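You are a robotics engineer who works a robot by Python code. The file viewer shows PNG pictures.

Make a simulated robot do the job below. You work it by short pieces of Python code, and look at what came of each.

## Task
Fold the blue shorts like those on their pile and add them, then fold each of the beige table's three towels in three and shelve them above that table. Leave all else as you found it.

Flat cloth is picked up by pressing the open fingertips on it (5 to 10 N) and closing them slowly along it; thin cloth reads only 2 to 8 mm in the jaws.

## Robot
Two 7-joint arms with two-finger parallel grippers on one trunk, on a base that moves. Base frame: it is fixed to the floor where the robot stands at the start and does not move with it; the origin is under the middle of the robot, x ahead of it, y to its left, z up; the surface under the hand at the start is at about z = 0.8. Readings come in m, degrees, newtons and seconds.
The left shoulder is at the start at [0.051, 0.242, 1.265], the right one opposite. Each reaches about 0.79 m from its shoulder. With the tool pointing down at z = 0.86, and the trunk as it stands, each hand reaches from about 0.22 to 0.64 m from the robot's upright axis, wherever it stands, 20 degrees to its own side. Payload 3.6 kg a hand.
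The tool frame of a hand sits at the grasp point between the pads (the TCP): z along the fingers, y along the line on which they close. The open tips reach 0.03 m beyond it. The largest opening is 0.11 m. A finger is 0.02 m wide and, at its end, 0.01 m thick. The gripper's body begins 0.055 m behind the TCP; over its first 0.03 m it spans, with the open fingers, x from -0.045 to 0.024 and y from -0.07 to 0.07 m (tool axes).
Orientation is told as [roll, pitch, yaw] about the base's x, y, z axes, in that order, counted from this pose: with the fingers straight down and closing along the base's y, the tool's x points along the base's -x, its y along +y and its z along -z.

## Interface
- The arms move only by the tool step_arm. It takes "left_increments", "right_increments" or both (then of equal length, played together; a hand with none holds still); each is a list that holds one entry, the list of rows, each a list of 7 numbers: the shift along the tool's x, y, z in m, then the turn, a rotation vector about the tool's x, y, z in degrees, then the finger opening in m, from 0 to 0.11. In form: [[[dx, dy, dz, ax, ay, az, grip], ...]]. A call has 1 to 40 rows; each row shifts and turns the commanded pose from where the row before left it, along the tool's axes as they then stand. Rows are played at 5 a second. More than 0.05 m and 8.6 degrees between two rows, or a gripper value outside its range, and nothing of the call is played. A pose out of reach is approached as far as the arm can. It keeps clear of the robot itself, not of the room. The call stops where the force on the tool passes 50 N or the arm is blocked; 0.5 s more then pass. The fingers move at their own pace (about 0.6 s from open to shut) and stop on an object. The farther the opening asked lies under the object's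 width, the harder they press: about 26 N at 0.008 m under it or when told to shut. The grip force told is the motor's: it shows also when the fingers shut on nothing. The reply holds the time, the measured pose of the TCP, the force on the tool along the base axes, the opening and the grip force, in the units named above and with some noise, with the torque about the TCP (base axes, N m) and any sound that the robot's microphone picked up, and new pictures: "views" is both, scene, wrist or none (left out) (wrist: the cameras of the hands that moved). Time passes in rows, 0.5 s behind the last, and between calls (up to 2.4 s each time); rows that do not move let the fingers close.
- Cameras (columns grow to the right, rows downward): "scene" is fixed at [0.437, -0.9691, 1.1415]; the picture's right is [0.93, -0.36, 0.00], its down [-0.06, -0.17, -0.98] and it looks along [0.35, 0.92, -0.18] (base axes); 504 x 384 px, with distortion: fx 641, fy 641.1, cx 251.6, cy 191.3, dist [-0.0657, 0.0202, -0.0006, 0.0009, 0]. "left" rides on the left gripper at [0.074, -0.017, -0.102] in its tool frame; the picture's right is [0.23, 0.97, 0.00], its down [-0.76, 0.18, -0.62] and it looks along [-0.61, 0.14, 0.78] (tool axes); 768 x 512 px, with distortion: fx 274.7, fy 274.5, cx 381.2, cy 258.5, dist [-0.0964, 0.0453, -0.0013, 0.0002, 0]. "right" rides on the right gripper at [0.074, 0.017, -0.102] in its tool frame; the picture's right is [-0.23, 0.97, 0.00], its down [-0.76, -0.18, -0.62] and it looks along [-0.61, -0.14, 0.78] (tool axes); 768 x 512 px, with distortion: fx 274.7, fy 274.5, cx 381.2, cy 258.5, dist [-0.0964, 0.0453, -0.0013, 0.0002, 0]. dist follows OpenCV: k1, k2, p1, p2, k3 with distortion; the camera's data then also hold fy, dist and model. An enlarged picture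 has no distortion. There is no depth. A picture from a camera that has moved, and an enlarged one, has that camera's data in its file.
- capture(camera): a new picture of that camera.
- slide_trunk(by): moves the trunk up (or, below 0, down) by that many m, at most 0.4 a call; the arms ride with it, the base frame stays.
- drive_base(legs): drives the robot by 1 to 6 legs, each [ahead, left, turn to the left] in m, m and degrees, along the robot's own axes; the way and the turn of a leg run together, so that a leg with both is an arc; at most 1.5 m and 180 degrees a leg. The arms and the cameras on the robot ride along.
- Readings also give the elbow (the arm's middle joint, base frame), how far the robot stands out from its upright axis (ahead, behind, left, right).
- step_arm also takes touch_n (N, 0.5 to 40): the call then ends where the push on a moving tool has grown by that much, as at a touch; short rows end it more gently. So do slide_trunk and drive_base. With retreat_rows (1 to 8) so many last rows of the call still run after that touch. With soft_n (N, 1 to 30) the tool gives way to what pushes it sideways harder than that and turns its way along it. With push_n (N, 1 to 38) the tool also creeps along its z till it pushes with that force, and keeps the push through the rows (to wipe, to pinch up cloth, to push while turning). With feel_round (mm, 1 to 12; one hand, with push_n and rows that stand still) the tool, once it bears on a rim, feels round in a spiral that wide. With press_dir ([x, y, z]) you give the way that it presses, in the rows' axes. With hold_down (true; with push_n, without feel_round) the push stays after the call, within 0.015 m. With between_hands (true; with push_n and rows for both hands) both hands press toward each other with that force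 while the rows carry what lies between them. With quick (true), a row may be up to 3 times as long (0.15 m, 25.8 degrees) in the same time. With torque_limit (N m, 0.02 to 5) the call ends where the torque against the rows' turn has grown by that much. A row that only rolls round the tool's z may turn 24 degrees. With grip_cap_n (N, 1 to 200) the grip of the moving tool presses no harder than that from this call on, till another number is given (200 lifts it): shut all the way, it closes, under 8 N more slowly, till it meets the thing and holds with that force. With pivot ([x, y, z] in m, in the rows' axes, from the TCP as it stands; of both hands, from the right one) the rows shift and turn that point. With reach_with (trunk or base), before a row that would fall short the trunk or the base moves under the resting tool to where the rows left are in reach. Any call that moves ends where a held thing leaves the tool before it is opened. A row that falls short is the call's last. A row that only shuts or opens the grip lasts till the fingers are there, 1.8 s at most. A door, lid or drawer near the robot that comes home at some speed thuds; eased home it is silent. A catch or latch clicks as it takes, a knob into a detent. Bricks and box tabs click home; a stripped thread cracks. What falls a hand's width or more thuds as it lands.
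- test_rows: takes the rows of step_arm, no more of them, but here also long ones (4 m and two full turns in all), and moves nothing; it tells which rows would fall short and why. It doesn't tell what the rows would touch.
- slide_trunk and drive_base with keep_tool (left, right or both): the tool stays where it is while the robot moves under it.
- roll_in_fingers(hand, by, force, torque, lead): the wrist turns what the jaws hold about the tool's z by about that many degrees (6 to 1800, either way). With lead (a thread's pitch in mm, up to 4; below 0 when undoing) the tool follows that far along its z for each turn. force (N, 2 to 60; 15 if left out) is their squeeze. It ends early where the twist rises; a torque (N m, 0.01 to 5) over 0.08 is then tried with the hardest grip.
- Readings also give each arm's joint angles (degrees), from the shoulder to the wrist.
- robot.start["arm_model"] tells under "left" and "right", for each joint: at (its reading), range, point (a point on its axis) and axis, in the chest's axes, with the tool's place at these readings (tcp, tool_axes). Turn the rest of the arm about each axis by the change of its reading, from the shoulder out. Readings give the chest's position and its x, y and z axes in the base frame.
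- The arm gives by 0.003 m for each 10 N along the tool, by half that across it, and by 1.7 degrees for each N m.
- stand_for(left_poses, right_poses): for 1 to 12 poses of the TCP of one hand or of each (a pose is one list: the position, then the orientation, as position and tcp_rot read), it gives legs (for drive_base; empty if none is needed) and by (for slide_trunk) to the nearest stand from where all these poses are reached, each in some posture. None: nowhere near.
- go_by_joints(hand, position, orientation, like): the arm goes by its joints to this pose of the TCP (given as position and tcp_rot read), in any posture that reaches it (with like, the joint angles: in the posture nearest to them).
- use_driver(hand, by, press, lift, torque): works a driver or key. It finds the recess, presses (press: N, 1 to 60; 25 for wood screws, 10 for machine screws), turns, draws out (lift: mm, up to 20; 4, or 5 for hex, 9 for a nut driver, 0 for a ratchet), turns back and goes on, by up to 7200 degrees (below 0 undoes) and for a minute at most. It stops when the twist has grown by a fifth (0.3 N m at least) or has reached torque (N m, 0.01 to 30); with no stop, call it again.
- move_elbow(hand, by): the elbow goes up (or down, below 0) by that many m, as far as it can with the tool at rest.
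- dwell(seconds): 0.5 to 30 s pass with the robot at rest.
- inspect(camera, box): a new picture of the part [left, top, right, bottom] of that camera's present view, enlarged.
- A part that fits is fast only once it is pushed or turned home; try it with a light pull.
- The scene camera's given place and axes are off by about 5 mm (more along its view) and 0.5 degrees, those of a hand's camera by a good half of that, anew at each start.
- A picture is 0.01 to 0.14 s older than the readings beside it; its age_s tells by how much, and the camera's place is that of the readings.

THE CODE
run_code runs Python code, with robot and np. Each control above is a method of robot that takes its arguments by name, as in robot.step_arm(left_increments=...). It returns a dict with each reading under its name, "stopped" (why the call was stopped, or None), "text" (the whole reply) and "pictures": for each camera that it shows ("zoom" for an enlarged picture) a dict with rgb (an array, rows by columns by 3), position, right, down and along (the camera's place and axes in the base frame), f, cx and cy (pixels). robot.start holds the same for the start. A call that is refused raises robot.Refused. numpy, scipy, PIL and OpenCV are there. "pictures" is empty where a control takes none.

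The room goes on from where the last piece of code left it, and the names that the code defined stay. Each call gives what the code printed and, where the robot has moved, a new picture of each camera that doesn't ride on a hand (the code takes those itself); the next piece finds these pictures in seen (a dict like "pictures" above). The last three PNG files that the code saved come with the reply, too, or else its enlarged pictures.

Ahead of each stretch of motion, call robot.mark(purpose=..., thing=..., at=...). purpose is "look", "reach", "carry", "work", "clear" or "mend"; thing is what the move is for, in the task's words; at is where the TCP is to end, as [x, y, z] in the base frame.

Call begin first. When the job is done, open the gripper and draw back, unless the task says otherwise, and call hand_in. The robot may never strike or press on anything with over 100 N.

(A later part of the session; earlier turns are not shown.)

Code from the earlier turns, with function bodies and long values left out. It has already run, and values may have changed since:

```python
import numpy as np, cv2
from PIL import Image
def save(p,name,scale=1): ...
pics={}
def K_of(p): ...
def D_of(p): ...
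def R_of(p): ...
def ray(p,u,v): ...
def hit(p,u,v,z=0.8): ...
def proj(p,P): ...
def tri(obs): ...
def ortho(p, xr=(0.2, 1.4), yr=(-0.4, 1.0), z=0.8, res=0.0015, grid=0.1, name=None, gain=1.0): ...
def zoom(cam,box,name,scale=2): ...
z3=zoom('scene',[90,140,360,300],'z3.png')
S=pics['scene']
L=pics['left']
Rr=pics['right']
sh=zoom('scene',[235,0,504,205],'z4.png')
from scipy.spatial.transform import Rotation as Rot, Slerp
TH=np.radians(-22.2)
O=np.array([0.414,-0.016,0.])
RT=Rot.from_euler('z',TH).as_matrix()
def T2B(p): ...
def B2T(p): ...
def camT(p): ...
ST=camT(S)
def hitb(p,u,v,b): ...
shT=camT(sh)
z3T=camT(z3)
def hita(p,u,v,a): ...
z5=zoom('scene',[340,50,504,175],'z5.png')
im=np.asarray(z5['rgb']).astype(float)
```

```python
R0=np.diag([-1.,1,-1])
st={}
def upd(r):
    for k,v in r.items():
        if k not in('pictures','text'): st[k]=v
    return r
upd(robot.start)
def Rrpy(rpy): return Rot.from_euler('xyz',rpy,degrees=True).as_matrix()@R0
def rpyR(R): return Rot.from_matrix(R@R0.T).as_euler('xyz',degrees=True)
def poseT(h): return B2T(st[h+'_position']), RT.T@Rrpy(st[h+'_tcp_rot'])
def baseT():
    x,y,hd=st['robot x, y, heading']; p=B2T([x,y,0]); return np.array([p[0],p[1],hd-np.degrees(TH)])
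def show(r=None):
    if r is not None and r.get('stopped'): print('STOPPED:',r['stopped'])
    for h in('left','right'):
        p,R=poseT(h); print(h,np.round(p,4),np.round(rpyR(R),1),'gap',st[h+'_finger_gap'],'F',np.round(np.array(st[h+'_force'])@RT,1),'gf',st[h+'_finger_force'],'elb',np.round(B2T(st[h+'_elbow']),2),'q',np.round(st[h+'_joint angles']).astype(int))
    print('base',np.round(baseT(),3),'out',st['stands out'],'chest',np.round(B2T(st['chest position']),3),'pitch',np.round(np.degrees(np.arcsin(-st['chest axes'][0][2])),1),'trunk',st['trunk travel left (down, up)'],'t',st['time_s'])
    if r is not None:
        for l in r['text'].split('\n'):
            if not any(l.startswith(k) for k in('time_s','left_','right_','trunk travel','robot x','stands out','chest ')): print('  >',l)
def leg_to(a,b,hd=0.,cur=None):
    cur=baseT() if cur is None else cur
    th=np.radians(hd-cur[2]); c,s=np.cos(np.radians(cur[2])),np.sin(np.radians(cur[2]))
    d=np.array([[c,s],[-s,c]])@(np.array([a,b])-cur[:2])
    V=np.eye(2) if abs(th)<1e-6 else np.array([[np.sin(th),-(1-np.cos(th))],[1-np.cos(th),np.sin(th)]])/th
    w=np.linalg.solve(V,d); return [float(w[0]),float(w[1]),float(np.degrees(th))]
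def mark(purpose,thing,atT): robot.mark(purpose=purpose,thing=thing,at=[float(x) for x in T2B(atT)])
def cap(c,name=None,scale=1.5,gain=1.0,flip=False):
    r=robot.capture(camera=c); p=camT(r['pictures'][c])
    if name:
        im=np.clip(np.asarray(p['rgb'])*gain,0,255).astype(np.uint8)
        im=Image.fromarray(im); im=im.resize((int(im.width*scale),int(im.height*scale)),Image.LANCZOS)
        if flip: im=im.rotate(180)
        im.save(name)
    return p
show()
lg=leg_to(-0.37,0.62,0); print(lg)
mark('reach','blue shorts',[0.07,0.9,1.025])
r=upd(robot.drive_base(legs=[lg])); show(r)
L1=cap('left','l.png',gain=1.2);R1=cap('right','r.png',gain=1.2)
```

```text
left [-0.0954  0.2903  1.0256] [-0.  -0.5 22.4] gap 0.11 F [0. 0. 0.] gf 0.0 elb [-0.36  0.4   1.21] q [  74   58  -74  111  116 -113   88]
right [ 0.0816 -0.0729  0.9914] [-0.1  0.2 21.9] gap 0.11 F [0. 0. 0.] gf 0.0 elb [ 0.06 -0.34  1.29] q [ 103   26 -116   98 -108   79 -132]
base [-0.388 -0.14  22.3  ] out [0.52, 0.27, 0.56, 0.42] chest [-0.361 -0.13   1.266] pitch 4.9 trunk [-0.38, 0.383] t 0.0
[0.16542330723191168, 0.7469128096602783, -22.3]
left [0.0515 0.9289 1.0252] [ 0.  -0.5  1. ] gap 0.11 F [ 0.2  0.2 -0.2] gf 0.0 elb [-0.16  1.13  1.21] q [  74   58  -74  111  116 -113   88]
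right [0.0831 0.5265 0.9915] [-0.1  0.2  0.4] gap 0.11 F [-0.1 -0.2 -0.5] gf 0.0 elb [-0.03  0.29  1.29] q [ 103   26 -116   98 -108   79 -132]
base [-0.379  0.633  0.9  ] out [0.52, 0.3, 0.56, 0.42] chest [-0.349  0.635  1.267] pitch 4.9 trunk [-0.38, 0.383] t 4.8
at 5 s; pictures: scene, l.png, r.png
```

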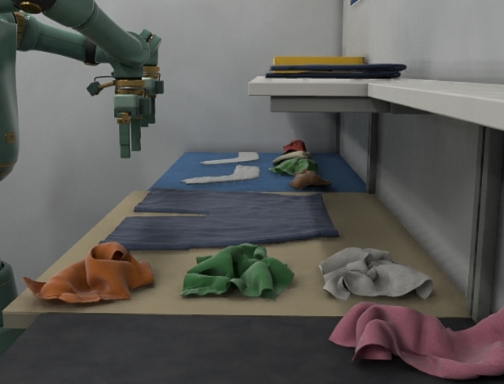

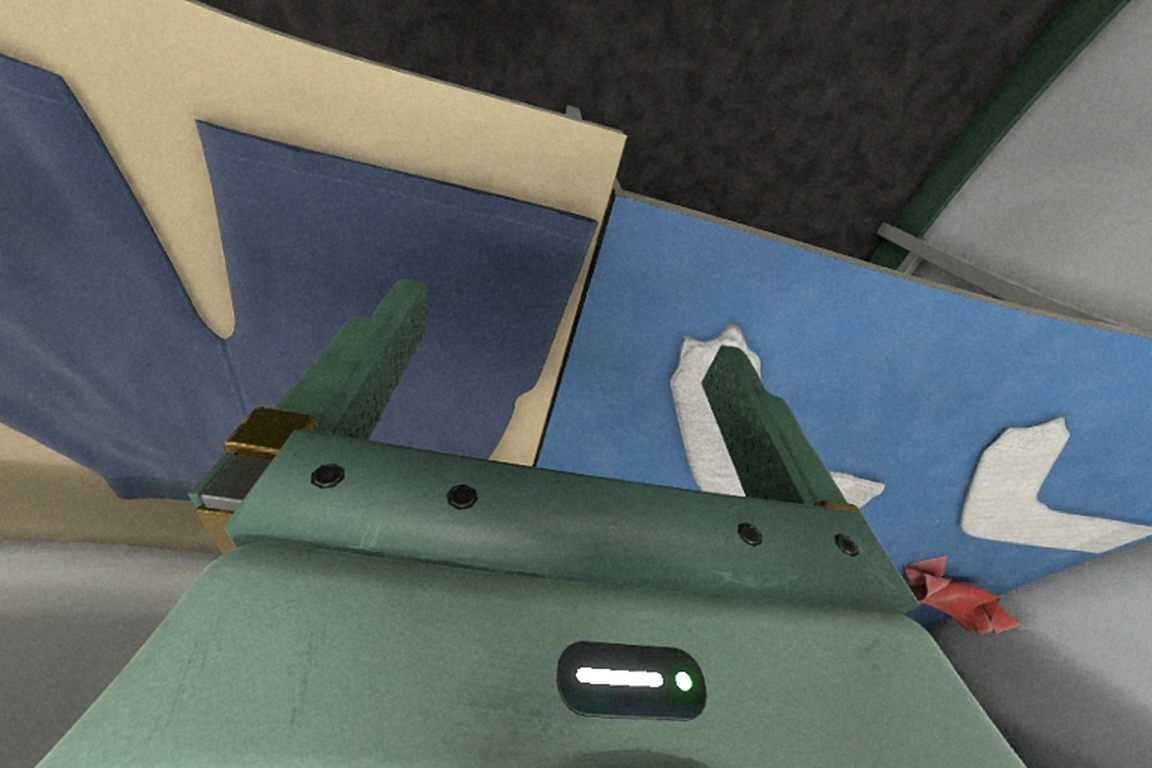

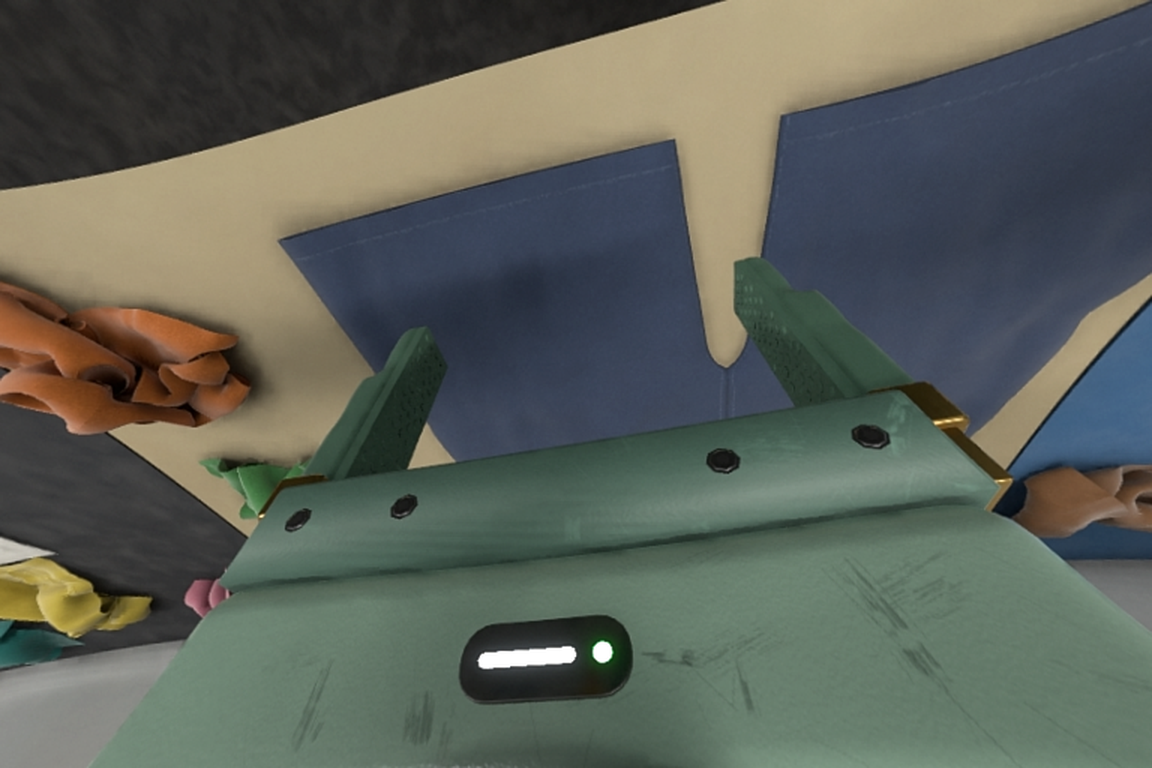

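```python
a=ortho(L1,xr=(-0.1,0.75),yr=(-0.05,1.05),z=0.805,res=0.0012,gain=1.3);b=ortho(R1,xr=(-0.1,0.75),yr=(-0.05,1.05),z=0.805,res=0.0012,gain=1.3)
Image.fromarray(np.vstack([a,b])).save('o_h.png')
from scipy.interpolate import PchipInterpolator
from scipy.spatial.transform import RotationSpline
def W(p,rpy=None,g=None): return (np.asarray(p,float), None if rpy is None else (Rrpy(rpy) if np.ndim(rpy)==1 else np.asarray(rpy)), g)
gcmd={'left':0.11,'right':0.11}
def poses_to_rows(p0,R0_,poses):
    rows=[];p,R=p0,R0_
    for (q,Q,g) in poses:
        rows.append(list(map(float,R.T@(q-p)))+list(map(float,Rot.from_matrix(R.T@Q).as_rotvec(degrees=True)))+[float(np.clip(g,0,0.11))]); p,R=q,Q
    return rows
def plan(wp,v=0.04,w=7.5,ease=True,start=None,nmin=2):
    """wp: {hand:[W,...]} equal lengths; smooth path through the waypoints; returns {hand:[(p,R,g)]}"""
    full={}
    for h,l in wp.items():
        p,R=poseT(h) if start is None or h not in start else start[h][:2]; g=gcmd[h] if start is None or h not in start else start[h][2]
        f=[(p,R,g)]
        for (q,Q,gg) in l:
            f.append((q,f[-1][1] if Q is None else Q,f[-1][2] if gg is None else gg))
        full[h]=f
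    n=len(next(iter(full.values())))
    d=np.zeros(n-1)
    for h,f in full.items():
        for i in range(n-1):
            d[i]=max(d[i],np.linalg.norm(f[i+1][0]-f[i][0])/v,np.degrees(Rot.from_matrix(f[i][1].T@f[i+1][1]).magnitude())/w,1e-3)
    s=np.r_[0,np.cumsum(d)]
    N=max(nmin,int(np.ceil(s[-1]))+(2 if ease else 0))
    while True:
        wts=np.ones(N)
        if ease and N>=4: wts[0]=0.45;wts[1]=0.85;wts[-1]=0.35;wts[-2]=0.75
        ss=np.cumsum(wts)/wts.sum()*s[-1]; ss[-1]=s[-1]; ss=np.minimum(ss,s[-1])
        out={};ok=True
        for h,f in full.items():
            P=PchipInterpolator(s,np.array([x[0] for x in f]))(ss)
            Q=Slerp(s,Rot.from_matrix(np.array([x[1] for x in f])))(ss).as_matrix()
            G=np.interp(ss,s,[x[2] for x in f])
            out[h]=list(zip(P,Q,G))
            rows=np.array(poses_to_rows(f[0][0],f[0][1],out[h]))
            if np.linalg.norm(rows[:,:3],axis=1).max()>min(0.049,v*1.3) or np.linalg.norm(rows[:,3:6],axis=1).max()>8.5: ok=False
        if ok: return out
        N+=1
def test(pl):
    kw={}
    for h,ps in pl.items():
        ps=list(ps)
        if len(ps)>40: ps=[ps[i] for i in np.round(np.linspace(0,len(ps)-1,40)).astype(int)]
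        kw[h+'_increments']=[poses_to_rows(*poseT(h),ps)]
    t=robot.test_rows(**kw)['text']; print(len(ps),'rows:',t); return t
def run(pl,quiet=False,**kw):
    n=len(next(iter(pl.values()))); i=0
    k=int(np.ceil(n/40)); sz=int(np.ceil(n/k))
    while i<n:
        a={}
        for h,ps in pl.items():
            a[h+'_increments']=[poses_to_rows(*poseT(h),ps[i:i+sz])]
        r=upd(robot.step_arm(**a,**kw))
        for h,ps in pl.items(): gcmd[h]=float(ps[i:i+sz][-1][2])
        i+=sz
        if r.get('stopped'): break
    if not quiet: show(r)
    return r
pl=plan({'right':[W([0.10,0.45,1.2],[0,-12,0]),W([0.17,0.42,1.40],[0,-25,0])]})
test(pl)
```

```text
13 rows: right hand would fall short: row 13 (row 13: joint 7 at its end (1 is at the shoulder); short by 0.008 m and 0.0 degrees; another posture of the arm reaches the last pose; with reach_with the robot looks for a place from which the rows are in reach)
at 5 s; pictures: scene, o_h.png
```

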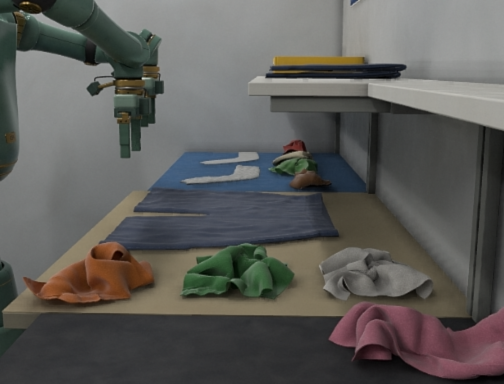

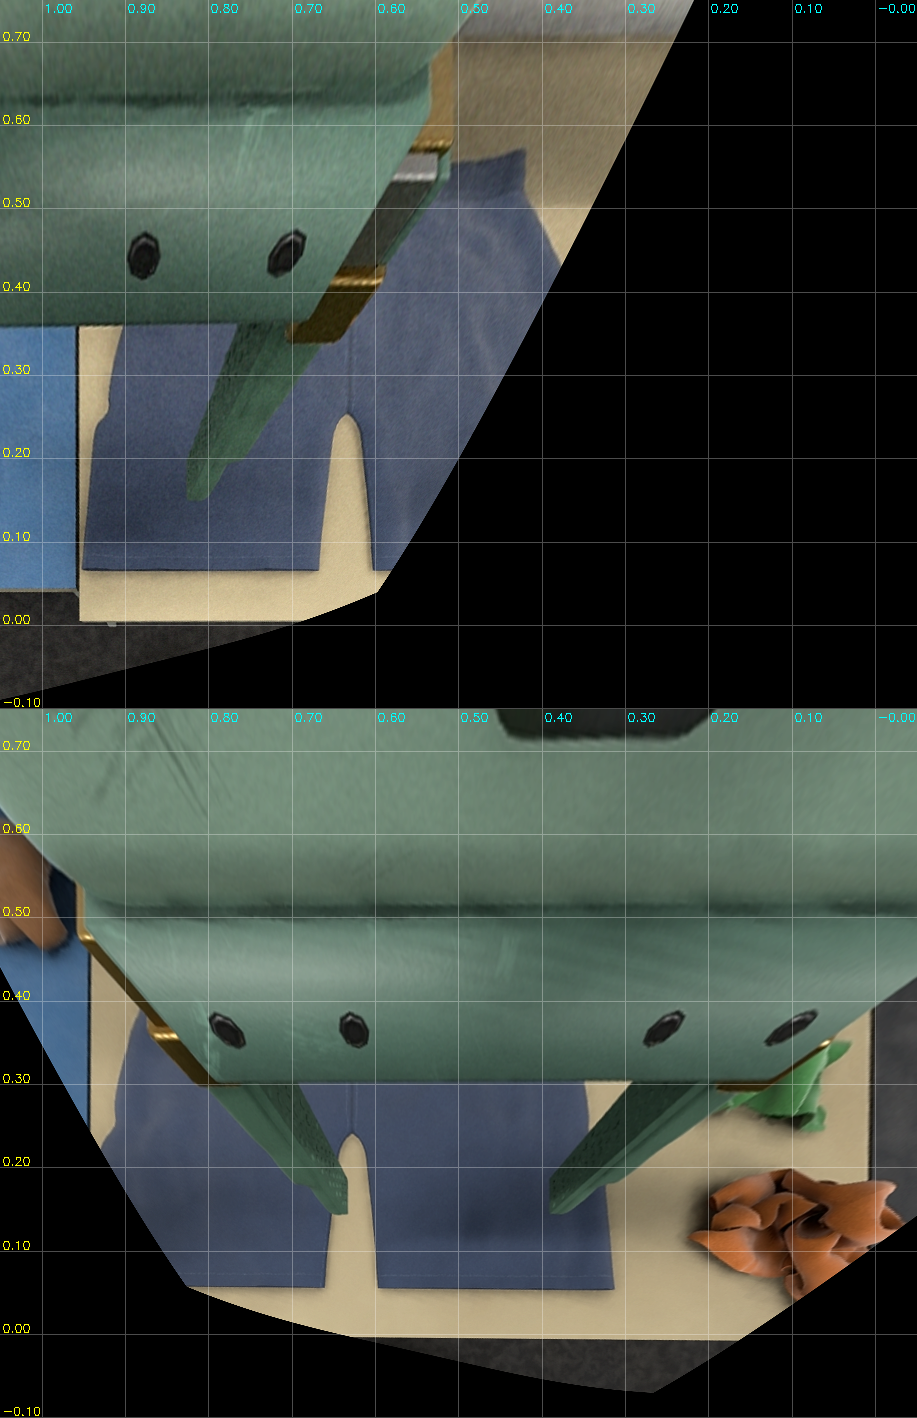

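```python
AM=robot.start['arm_model']
def rotm(ax,a):
    x,y,z=ax;c=np.cos(a);s=np.sin(a);C=1-c
    return np.array([[c+x*x*C,x*y*C-z*s,x*z*C+y*s],[y*x*C+z*s,c+y*y*C,y*z*C-x*s],[z*x*C-y*s,z*y*C+x*s,c+z*z*C]])
MD={}
for h in AM:
    m=AM[h]; ax=np.array(m['axis']); ax/=np.linalg.norm(ax,axis=1)[:,None]
    Rt=np.array(m['tool_axes']).T; u,s,vt=np.linalg.svd(Rt)
    MD[h]=dict(at=np.array(m['at']),ax=ax,pt=np.array(m['point']),tcp=np.array(m['tcp']),Rt=u@vt,rng=np.array(m['range']))
def chestT():
    return B2T(st['chest position']), RT.T@np.array(st['chest axes']).T
def fk(h,q,ch=None):
    m=MD[h]; cp,cR=chestT() if ch is None else ch
    R=cR.copy();t=cp.copy();pts=[];axs=[]
    for i in range(7):
        pts.append(R@m['pt'][i]+t);axs.append(R@m['ax'][i])
        Q=rotm(m['ax'][i],np.radians(q[i]-m['at'][i]))
        t=t+R@(m['pt'][i]-Q@m['pt'][i]);R=R@Q
    return R@m['tcp']+t,R@m['Rt'],np.array(pts),np.array(axs)
def ik(h,p,R,q0,ch=None,it=60,mid=0.02):
    m=MD[h];q=np.array(q0,float);lo=m['rng'][:,0]+2;hi=m['rng'][:,1]-2
    for k in range(it):
        P,Q,pts,axs=fk(h,q,ch)
        e=np.r_[p-P,0.3*Rot.from_matrix(R@Q.T).as_rotvec()]
        J=np.vstack([np.cross(axs,P-pts).T,0.3*axs.T])
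        g=-(((q-(lo+hi)/2)/((hi-lo)/2))**7)*mid*(k<it-15)
        free=np.ones(7)
        for _ in range(3):
            Jf=J*free
            Ji=Jf.T@np.linalg.inv(Jf@Jf.T+2e-4*np.eye(6))
            dq=Ji@e+(np.eye(7)-Ji@Jf)@(g*free)
            bad=((q<=lo)&(dq<0))|((q>=hi)&(dq>0))
            if not bad.any(): break
            free[bad]=0
        n=np.abs(dq).max()
        if n>0.25: dq*=0.25/n
        q=np.clip(q+np.degrees(dq),lo,hi)
        if n<2e-4 : break
    P,Q,pts,axs=fk(h,q,ch)
    return q,np.linalg.norm(p-P),np.degrees(Rot.from_matrix(R@Q.T).magnitude()),pts
for h in MD:
    P,Q,pts,axs=fk(h,st[h+'_joint angles']); print(h,np.round(P,4),np.round(rpyR(Q),1)); print(np.round(pts,3))
    print(np.round(fk(h,np.zeros(7),(np.zeros(3),np.eye(3)))[3],2), np.round(fk(h,np.zeros(7),(np.zeros(3),np.eye(3)))[1],2))
def sim(pl,ch=None,q0=None,every=3,quiet=False):
    res={}
    for h,ps in pl.items():
        q=np.array(st[h+'_joint angles'] if q0 is None else q0[h]); worst=0
        for i,(p,R,g) in enumerate(ps):
            q,e,ea,pts=ik(h,p,R,q,ch,it=25)
            worst=max(worst,e)
            if not quiet and (i%every==0 or i==len(ps)-1): print(h,i,np.round(p,3),np.round(rpyR(R)).astype(int),np.round(q).astype(int),'err %.3f %.1f'%(e,ea),'elb',np.round(pts[3],2),'wr',np.round(pts[5],2))
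        res[h]=q
    return res
sim(pl)
pl2=plan({'left':[W([0.10,0.8,1.2],[0,-12,0]),W([0.17,0.7,1.40],[0,-25,-20])]});sim(pl2);test(pl2)
```

```text
left [0.0511 0.9293 1.0258] [ 0.1 -0.5  1. ]
[[-0.332  0.809  1.265]
 [-0.333  0.877  1.265]
 [-0.288  0.957  1.248]
 [-0.158  1.131  1.208]
 [-0.077  1.079  1.207]
 [ 0.049  0.929  1.216]
 [ 0.05   0.929  1.161]]
[[ 0.   -1.   -0.  ]
 [ 1.   -0.    0.  ]
 [-0.   -0.    1.  ]
 [-0.   -1.   -0.  ]
 [-0.   -0.    1.  ]
 [-0.   -0.87  0.5 ]
 [-0.    0.    1.  ]] [[-1.  0.  0.]
 [ 0.  1. -0.]
 [-0. -0. -1.]]
right [0.0825 0.5258 0.9917] [-0.2  0.2  0.3]
[[-0.328  0.462  1.265]
 [-0.327  0.394  1.265]
 [-0.243  0.354  1.277]
 [-0.034  0.286  1.293]
 [ 0.022  0.357  1.259]
 [ 0.083  0.526  1.182]
 [ 0.083  0.526  1.127]]
[[ 0.   -1.   -0.  ]
 [-1.    0.   -0.  ]
 [ 0.    0.   -1.  ]
 [ 0.   -1.   -0.  ]
 [ 0.    0.   -1.  ]
 [ 0.   -0.87 -0.5 ]
 [ 0.    0.   -1.  ]] [[-1. -0.  0.]
 [-0.  1.  0.]
 [-0.  0. -1.]]
right 0 [0.083 0.519 1.008] [ 0 -1  0] [ 105   27 -116  100 -108   80 -133] err 0.000 0.0 elb [-0.04  0.28  1.3 ] wr [0.08 0.52 1.2 ]
right 3 [0.089 0.476 1.11 ] [ 0 -7  0] [ 118   37 -113  107 -107   88 -139] err 0.000 0.0 elb [-0.08  0.23  1.36] wr [0.07 0.48 1.3 ]
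right 6 [0.103 0.446 1.217] [  0 -13   0] [ 130   41 -111  105 -105   97 -149] err 0.000 0.0 elb [-0.11  0.21  1.4 ] wr [0.06 0.45 1.4 ]
right 9 [0.136 0.427 1.325] [  0 -20   0] [ 139   38 -110   90 -104  104 -163] err 0.000 0.0 elb [-0.13  0.23  1.44] wr [0.07 0.43 1.5 ]
right 12 [0.17 0.42 1.4 ] [  0 -25   0] [ 150   29 -123   76  -90   96 -170] err 0.007 1.6 elb [-0.15  0.27  1.49] wr [0.08 0.42 1.57]
left 0 [0.055 0.918 1.038] [ 0 -1  1] [  77   57  -74  111  118 -114   90] err 0.000 0.0 elb [-0.15  1.13  1.21] wr [0.05 0.92 1.23]
left 3 [0.076 0.854 1.119] [ 0 -7  0] [  91   48  -77  111  126 -120  103] err 0.000 0.0 elb [-0.1   1.09  1.26] wr [0.05 0.85 1.31]
left 6 [0.102 0.795 1.208] [  0 -13  -1] [ 105   36  -79  102  133 -123  107] err 0.000 0.0 elb [-0.07  1.04  1.32] wr [0.06 0.8  1.39]
left 9 [0.133 0.745 1.3  ] [ -1 -19 -10] [ 113   25  -76   87  135 -125   96] err 0.000 0.0 elb [-0.06  0.99  1.37] wr [0.07 0.76 1.48]
left 12 [0.166 0.705 1.389] [  0 -24 -19] [ 120   13  -71   65  134 -128   80] err 0.000 0.0 elb [-0.06  0.92  1.41] wr [0.09 0.73 1.56]
left 13 [0.17 0.7  1.4 ] [  0 -25 -20] [ 121   11  -70   61  133 -128   77] err 0.000 0.0 elb [-0.06  0.91  1.41] wr [0.09 0.73 1.57]
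14 rows: every row is in reach
at 5 s; pictures: scene
```

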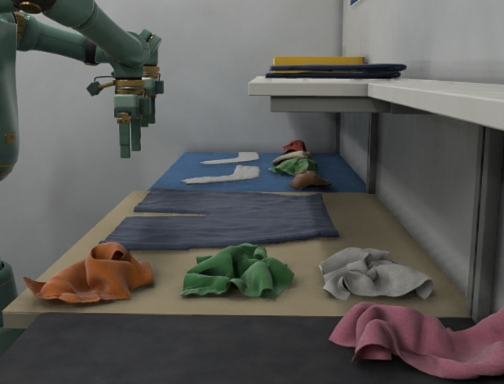

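```python
pl=plan({'right':[W([0.11,0.44,1.2],[0,-18,-3]),W([0.22,0.40,1.36],[0,-36,-6])]})
t=test(pl)
if 'every row' in t:
    mark('look','pile of shorts',[0.22,0.40,1.36])
    r=run(pl)
    R2=cap('right','r.png',gain=1.3,flip=True)
```

```text
13 rows: every row is in reach
left [0.0515 0.9286 1.0255] [-0.  -0.5  0.9] gap 0.11 F [ 0.2 -0.  -0.1] gf 0.1 elb [-0.16  1.13  1.21] q [  74   58  -74  111  116 -113   88]
right [0.2197 0.4001 1.3603] [  0.1 -35.9  -6.2] gap 0.11 F [-0.3  0.6 -0.1] gf 0.2 elb [-0.12  0.24  1.44] q [ 138   34 -112   79 -111   91 -159]
base [-0.379  0.633  0.9  ] out [0.63, 0.3, 0.56, 0.47] chest [-0.349  0.635  1.267] pitch 4.9 trunk [-0.38, 0.383] t 7.9
  > right joints allow a turn about the tool's z of: [350.0, -10.0]
at 8 s; pictures: scene, r.png
```

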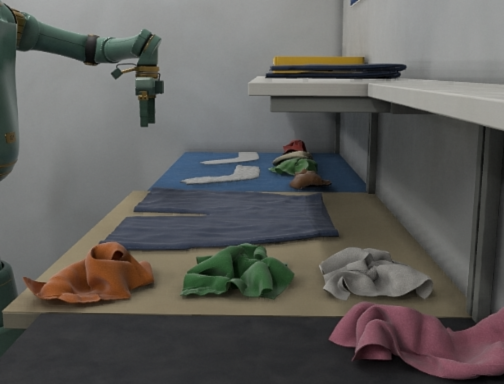

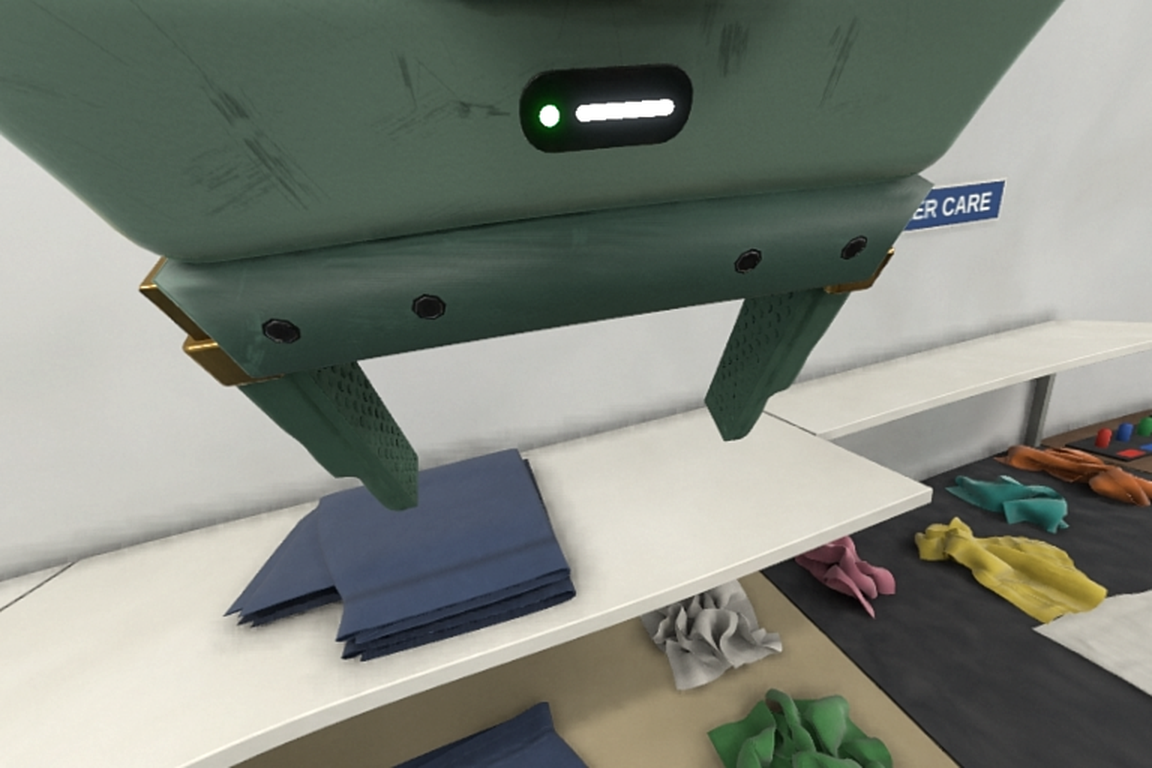

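```python
def zoomT(cam,box,name,scale=1.5,gain=1.3,flip=False):
    r=robot.inspect(camera=cam,box=[int(x) for x in box]); p=camT(r['pictures']['zoom'])
    im=Image.fromarray(np.clip(np.asarray(p['rgb'])*gain,0,255).astype(np.uint8)); im=im.resize((int(im.width*scale),int(im.height*scale)),Image.LANCZOS)
    if flip: im=im.rotate(180)
    im.save(name); return p
zp1=zoomT('right',[370,55,630,228],'z1.png',flip=True,gain=1.8)
ortho(R2,xr=(0.25,0.75),yr=(-0.05,1.05),z=1.15,res=0.001,gain=1.5,name='o.png')
ortho(R2,xr=(0.25,0.75),yr=(-0.05,1.05),z=1.128,res=0.001,gain=1.0,name='o2.png')
```

```text
at 8 s; pictures: z1.png, o.png, o2.png
```

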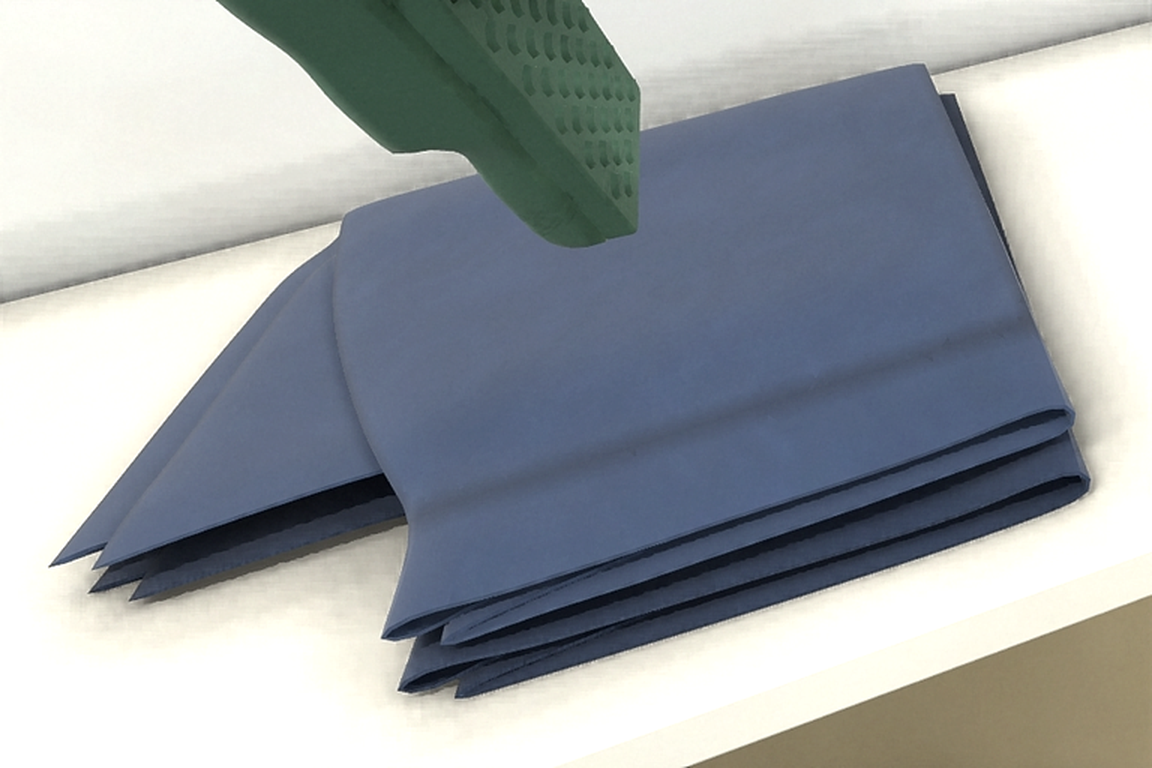

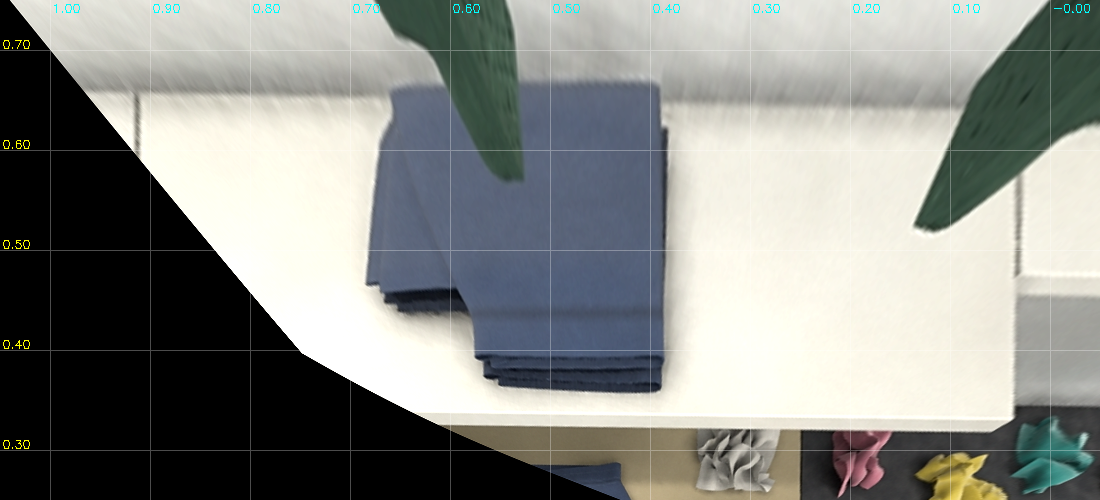

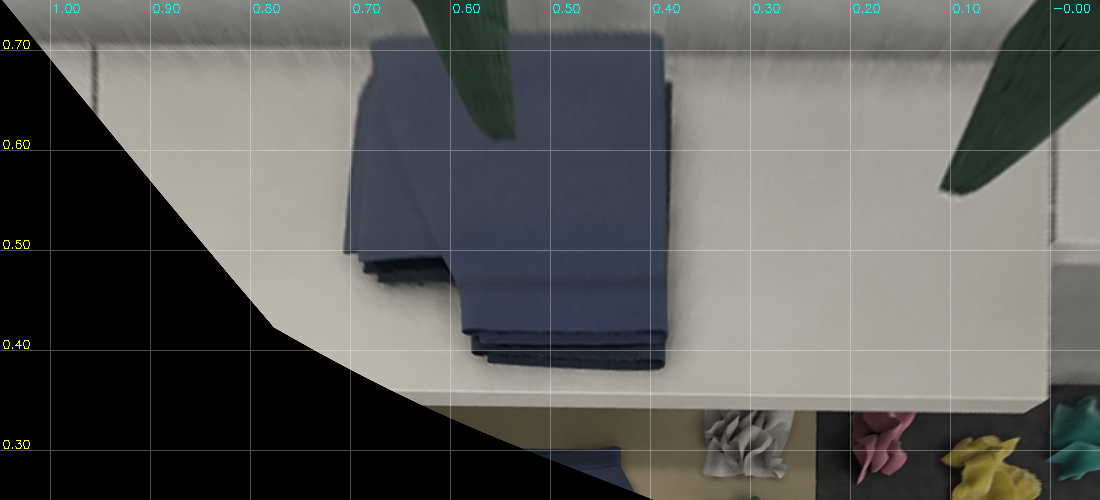

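```python
zg=zoomT('scene',[60,15,210,130],'z1.png',scale=2,gain=1.5)
zb=zoomT('scene',[0,0,200,384],'z2.png',scale=2,gain=1.5)
p,R=poseT('left'); print(p, proj(zg,[p,p+R@[0,0,0.03],p+R@[0.074,-0.017,-0.102],p+R@[0,0,-0.19]])*2)
print(np.round(hitb(ST,18,100,0.55),3),np.round(hitb(ST,15,172,0.55),3),np.round(hitb(ST,0,180,0.55),3),np.round(hitb(ST,12,275,0.55),3),np.round(hitb(ST,17,295,0.55),3))
```

```text
[0.05145981 0.92857861 1.0255    ] [[608.25907754 662.57071314]
 [610.88965033 732.72334581]
 [416.67141526 422.69374552]
 [591.22017587 208.17393013]]
[-0.178  0.55   1.083] [-0.195  0.55   0.92 ] [-0.232  0.55   0.901] [-0.22   0.55   0.673] [-0.212  0.55   0.624]
at 8 s; pictures: z1.png, z2.png
```

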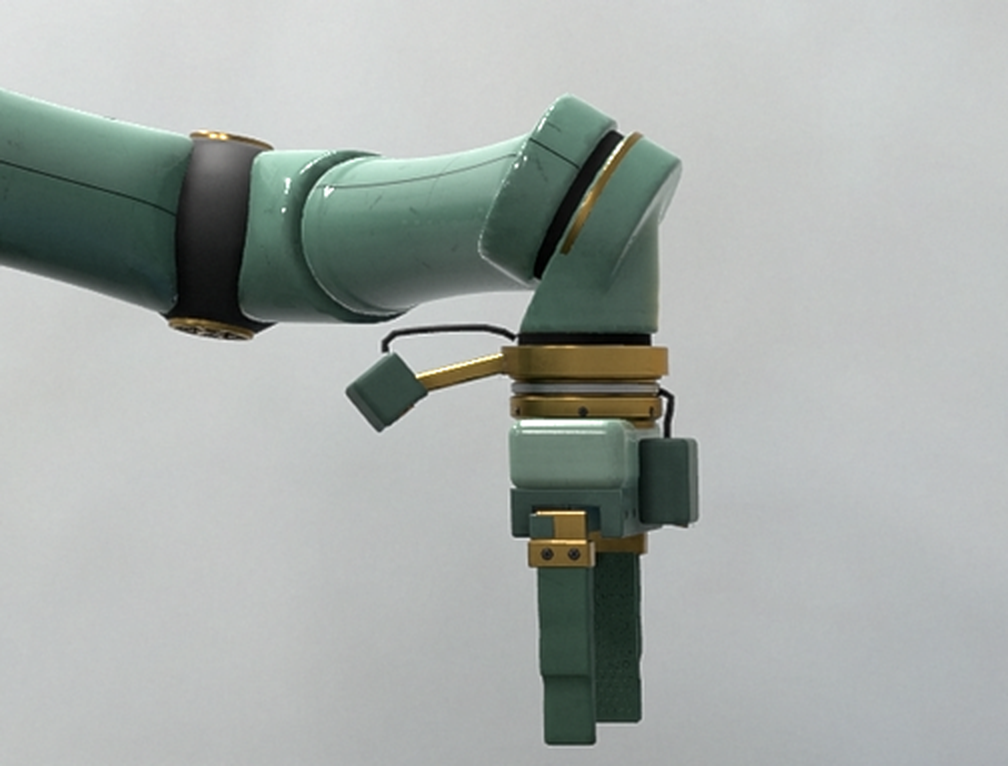

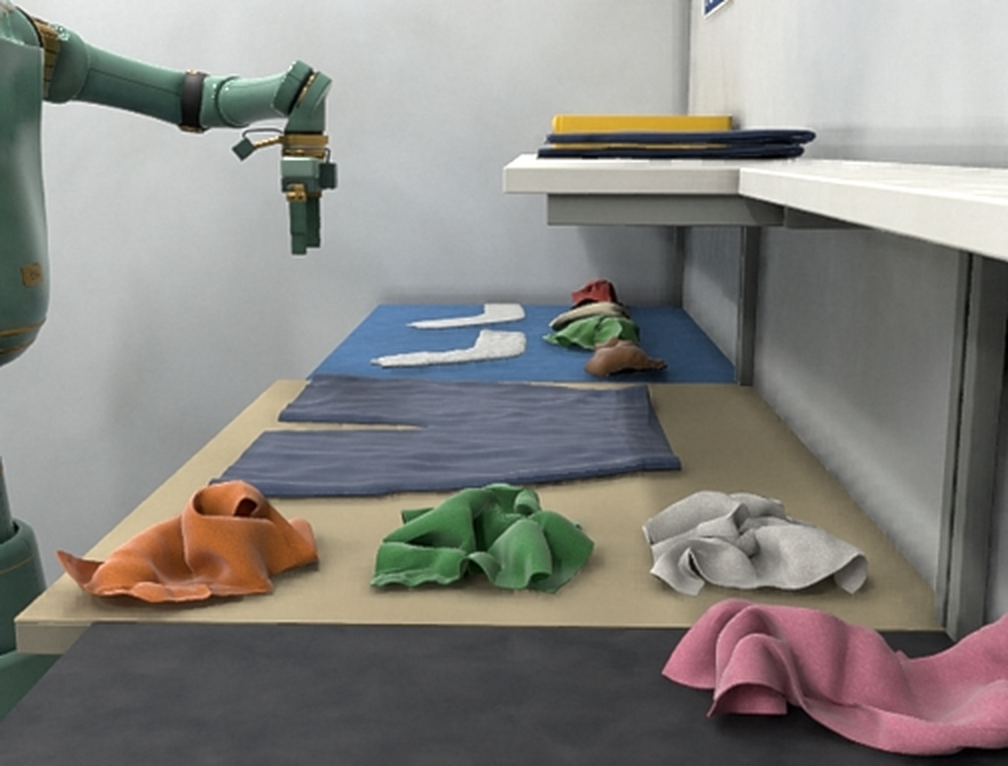

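```python
mark('reach','blue shorts',[0.22,0.40,1.23])
r=upd(robot.slide_trunk(by=-0.13,keep_tool='left')); show(r)
R3=cap('right','r.png',gain=1.3,flip=True)
```

```text
left [0.0508 0.9286 1.0259] [-0.  -0.6  0.9] gap 0.11 F [0.3 0.  0. ] gf 0.0 elb [-0.13  1.14  1.14] q [ 101   63  -74  119  145 -130  104]
right [0.2195 0.3999 1.231 ] [  0.1 -36.   -6.3] gap 0.11 F [-0.4  0.5 -0.1] gf 0.1 elb [-0.1   0.22  1.31] q [ 147   39 -110   89 -114   96 -155]
base [-0.379  0.633  0.9  ] out [0.63, 0.3, 0.58, 0.49] chest [-0.31   0.636  1.138] pitch 11.2 trunk [-0.25, 0.513] t 10.4
at 10 s; pictures: scene, r.png
```

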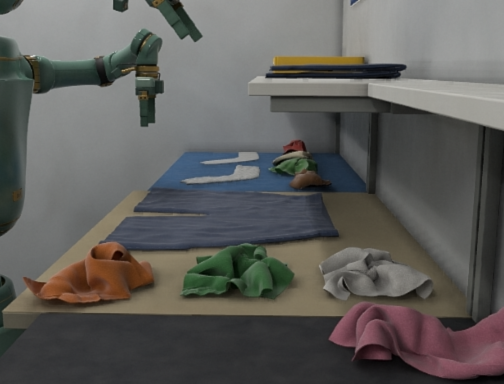

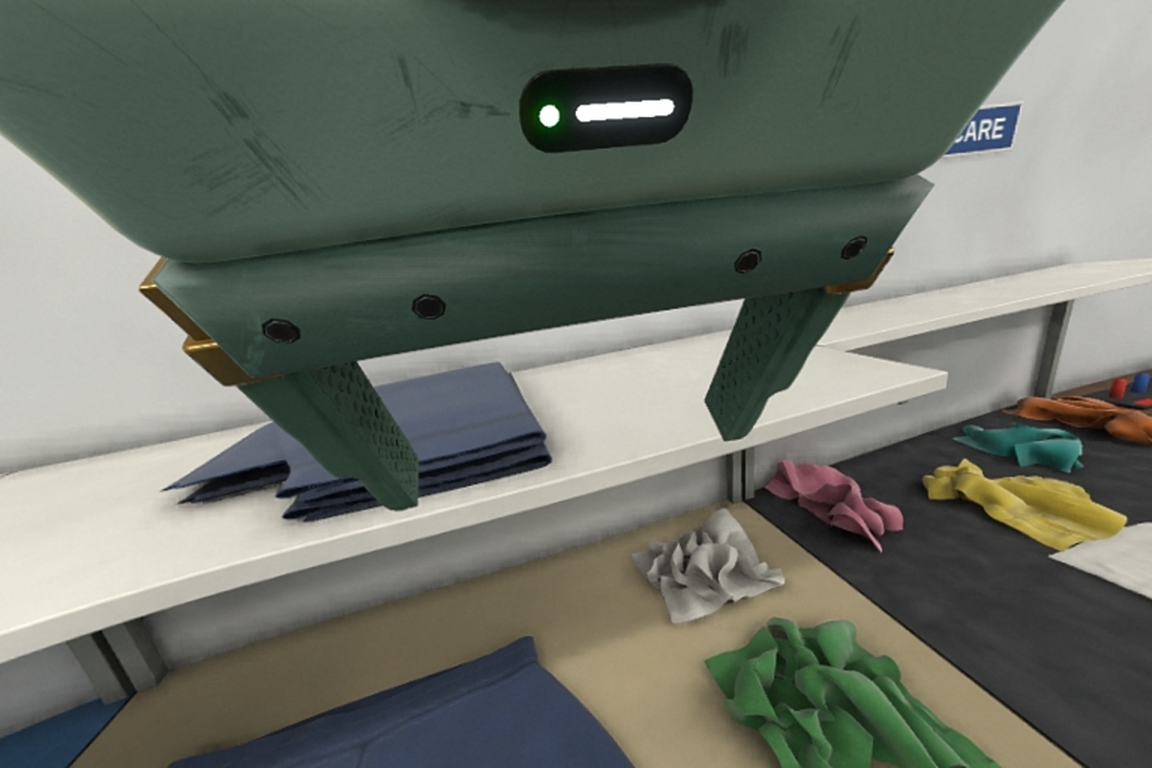

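```python
def uf(u,v): return (768-u/1.5-0.5,512-v/1.5-0.5)   # from flipped 1.5x picture
for nm,a_,b_ in [('shelf corner',(932,489),(947,373)),('pile back R',(517,449),(501,363)),('pile front R top',(569,569),(546,433)),('hem corner',(224,615),(161,490)),('waist L top',(336,640),(277,495)),('waistR',(548,703),(531,636))]:
    X,e=tri([(R2,*uf(*a_)),(R3,*uf(*b_))]); print(nm,np.round(X,3),np.round(e,4))
ortho(R3,xr=(0.25,0.75),yr=(-0.05,1.05),z=0.808,res=0.001,gain=1.5,name='o.png')
Sx=cap('scene'); print(np.round(hitb(Sx,28,90,0.55),3),np.round(hitb(Sx,24,205,0.55),3),np.round(hitb(Sx,0,236,0.55),3),np.round(hitb(Sx,10,282,0.55),3))
zb=zoomT('scene',[0,0,200,384],'z2.png',scale=2,gain=1.5)
```

```text
shelf corner [ 0.355 -0.003  1.124] [0.0001 0.0001]
pile back R [0.656 0.391 1.153] [0.0007 0.0007]
pile front R top [0.393 0.386 1.149] [0.0006 0.0006]
hem corner [0.474 0.69  1.145] [0.0003 0.0003]
waist L top [0.394 0.575 1.15 ] [0.0002 0.0002]
waistR [0.529 0.431 0.817] [0.0007 0.0007]
[-0.153  0.55   1.105] [-0.179  0.55   0.842] [-0.242  0.55   0.768] [-0.226  0.55   0.656]
at 10 s; pictures: o.png, z2.png
```

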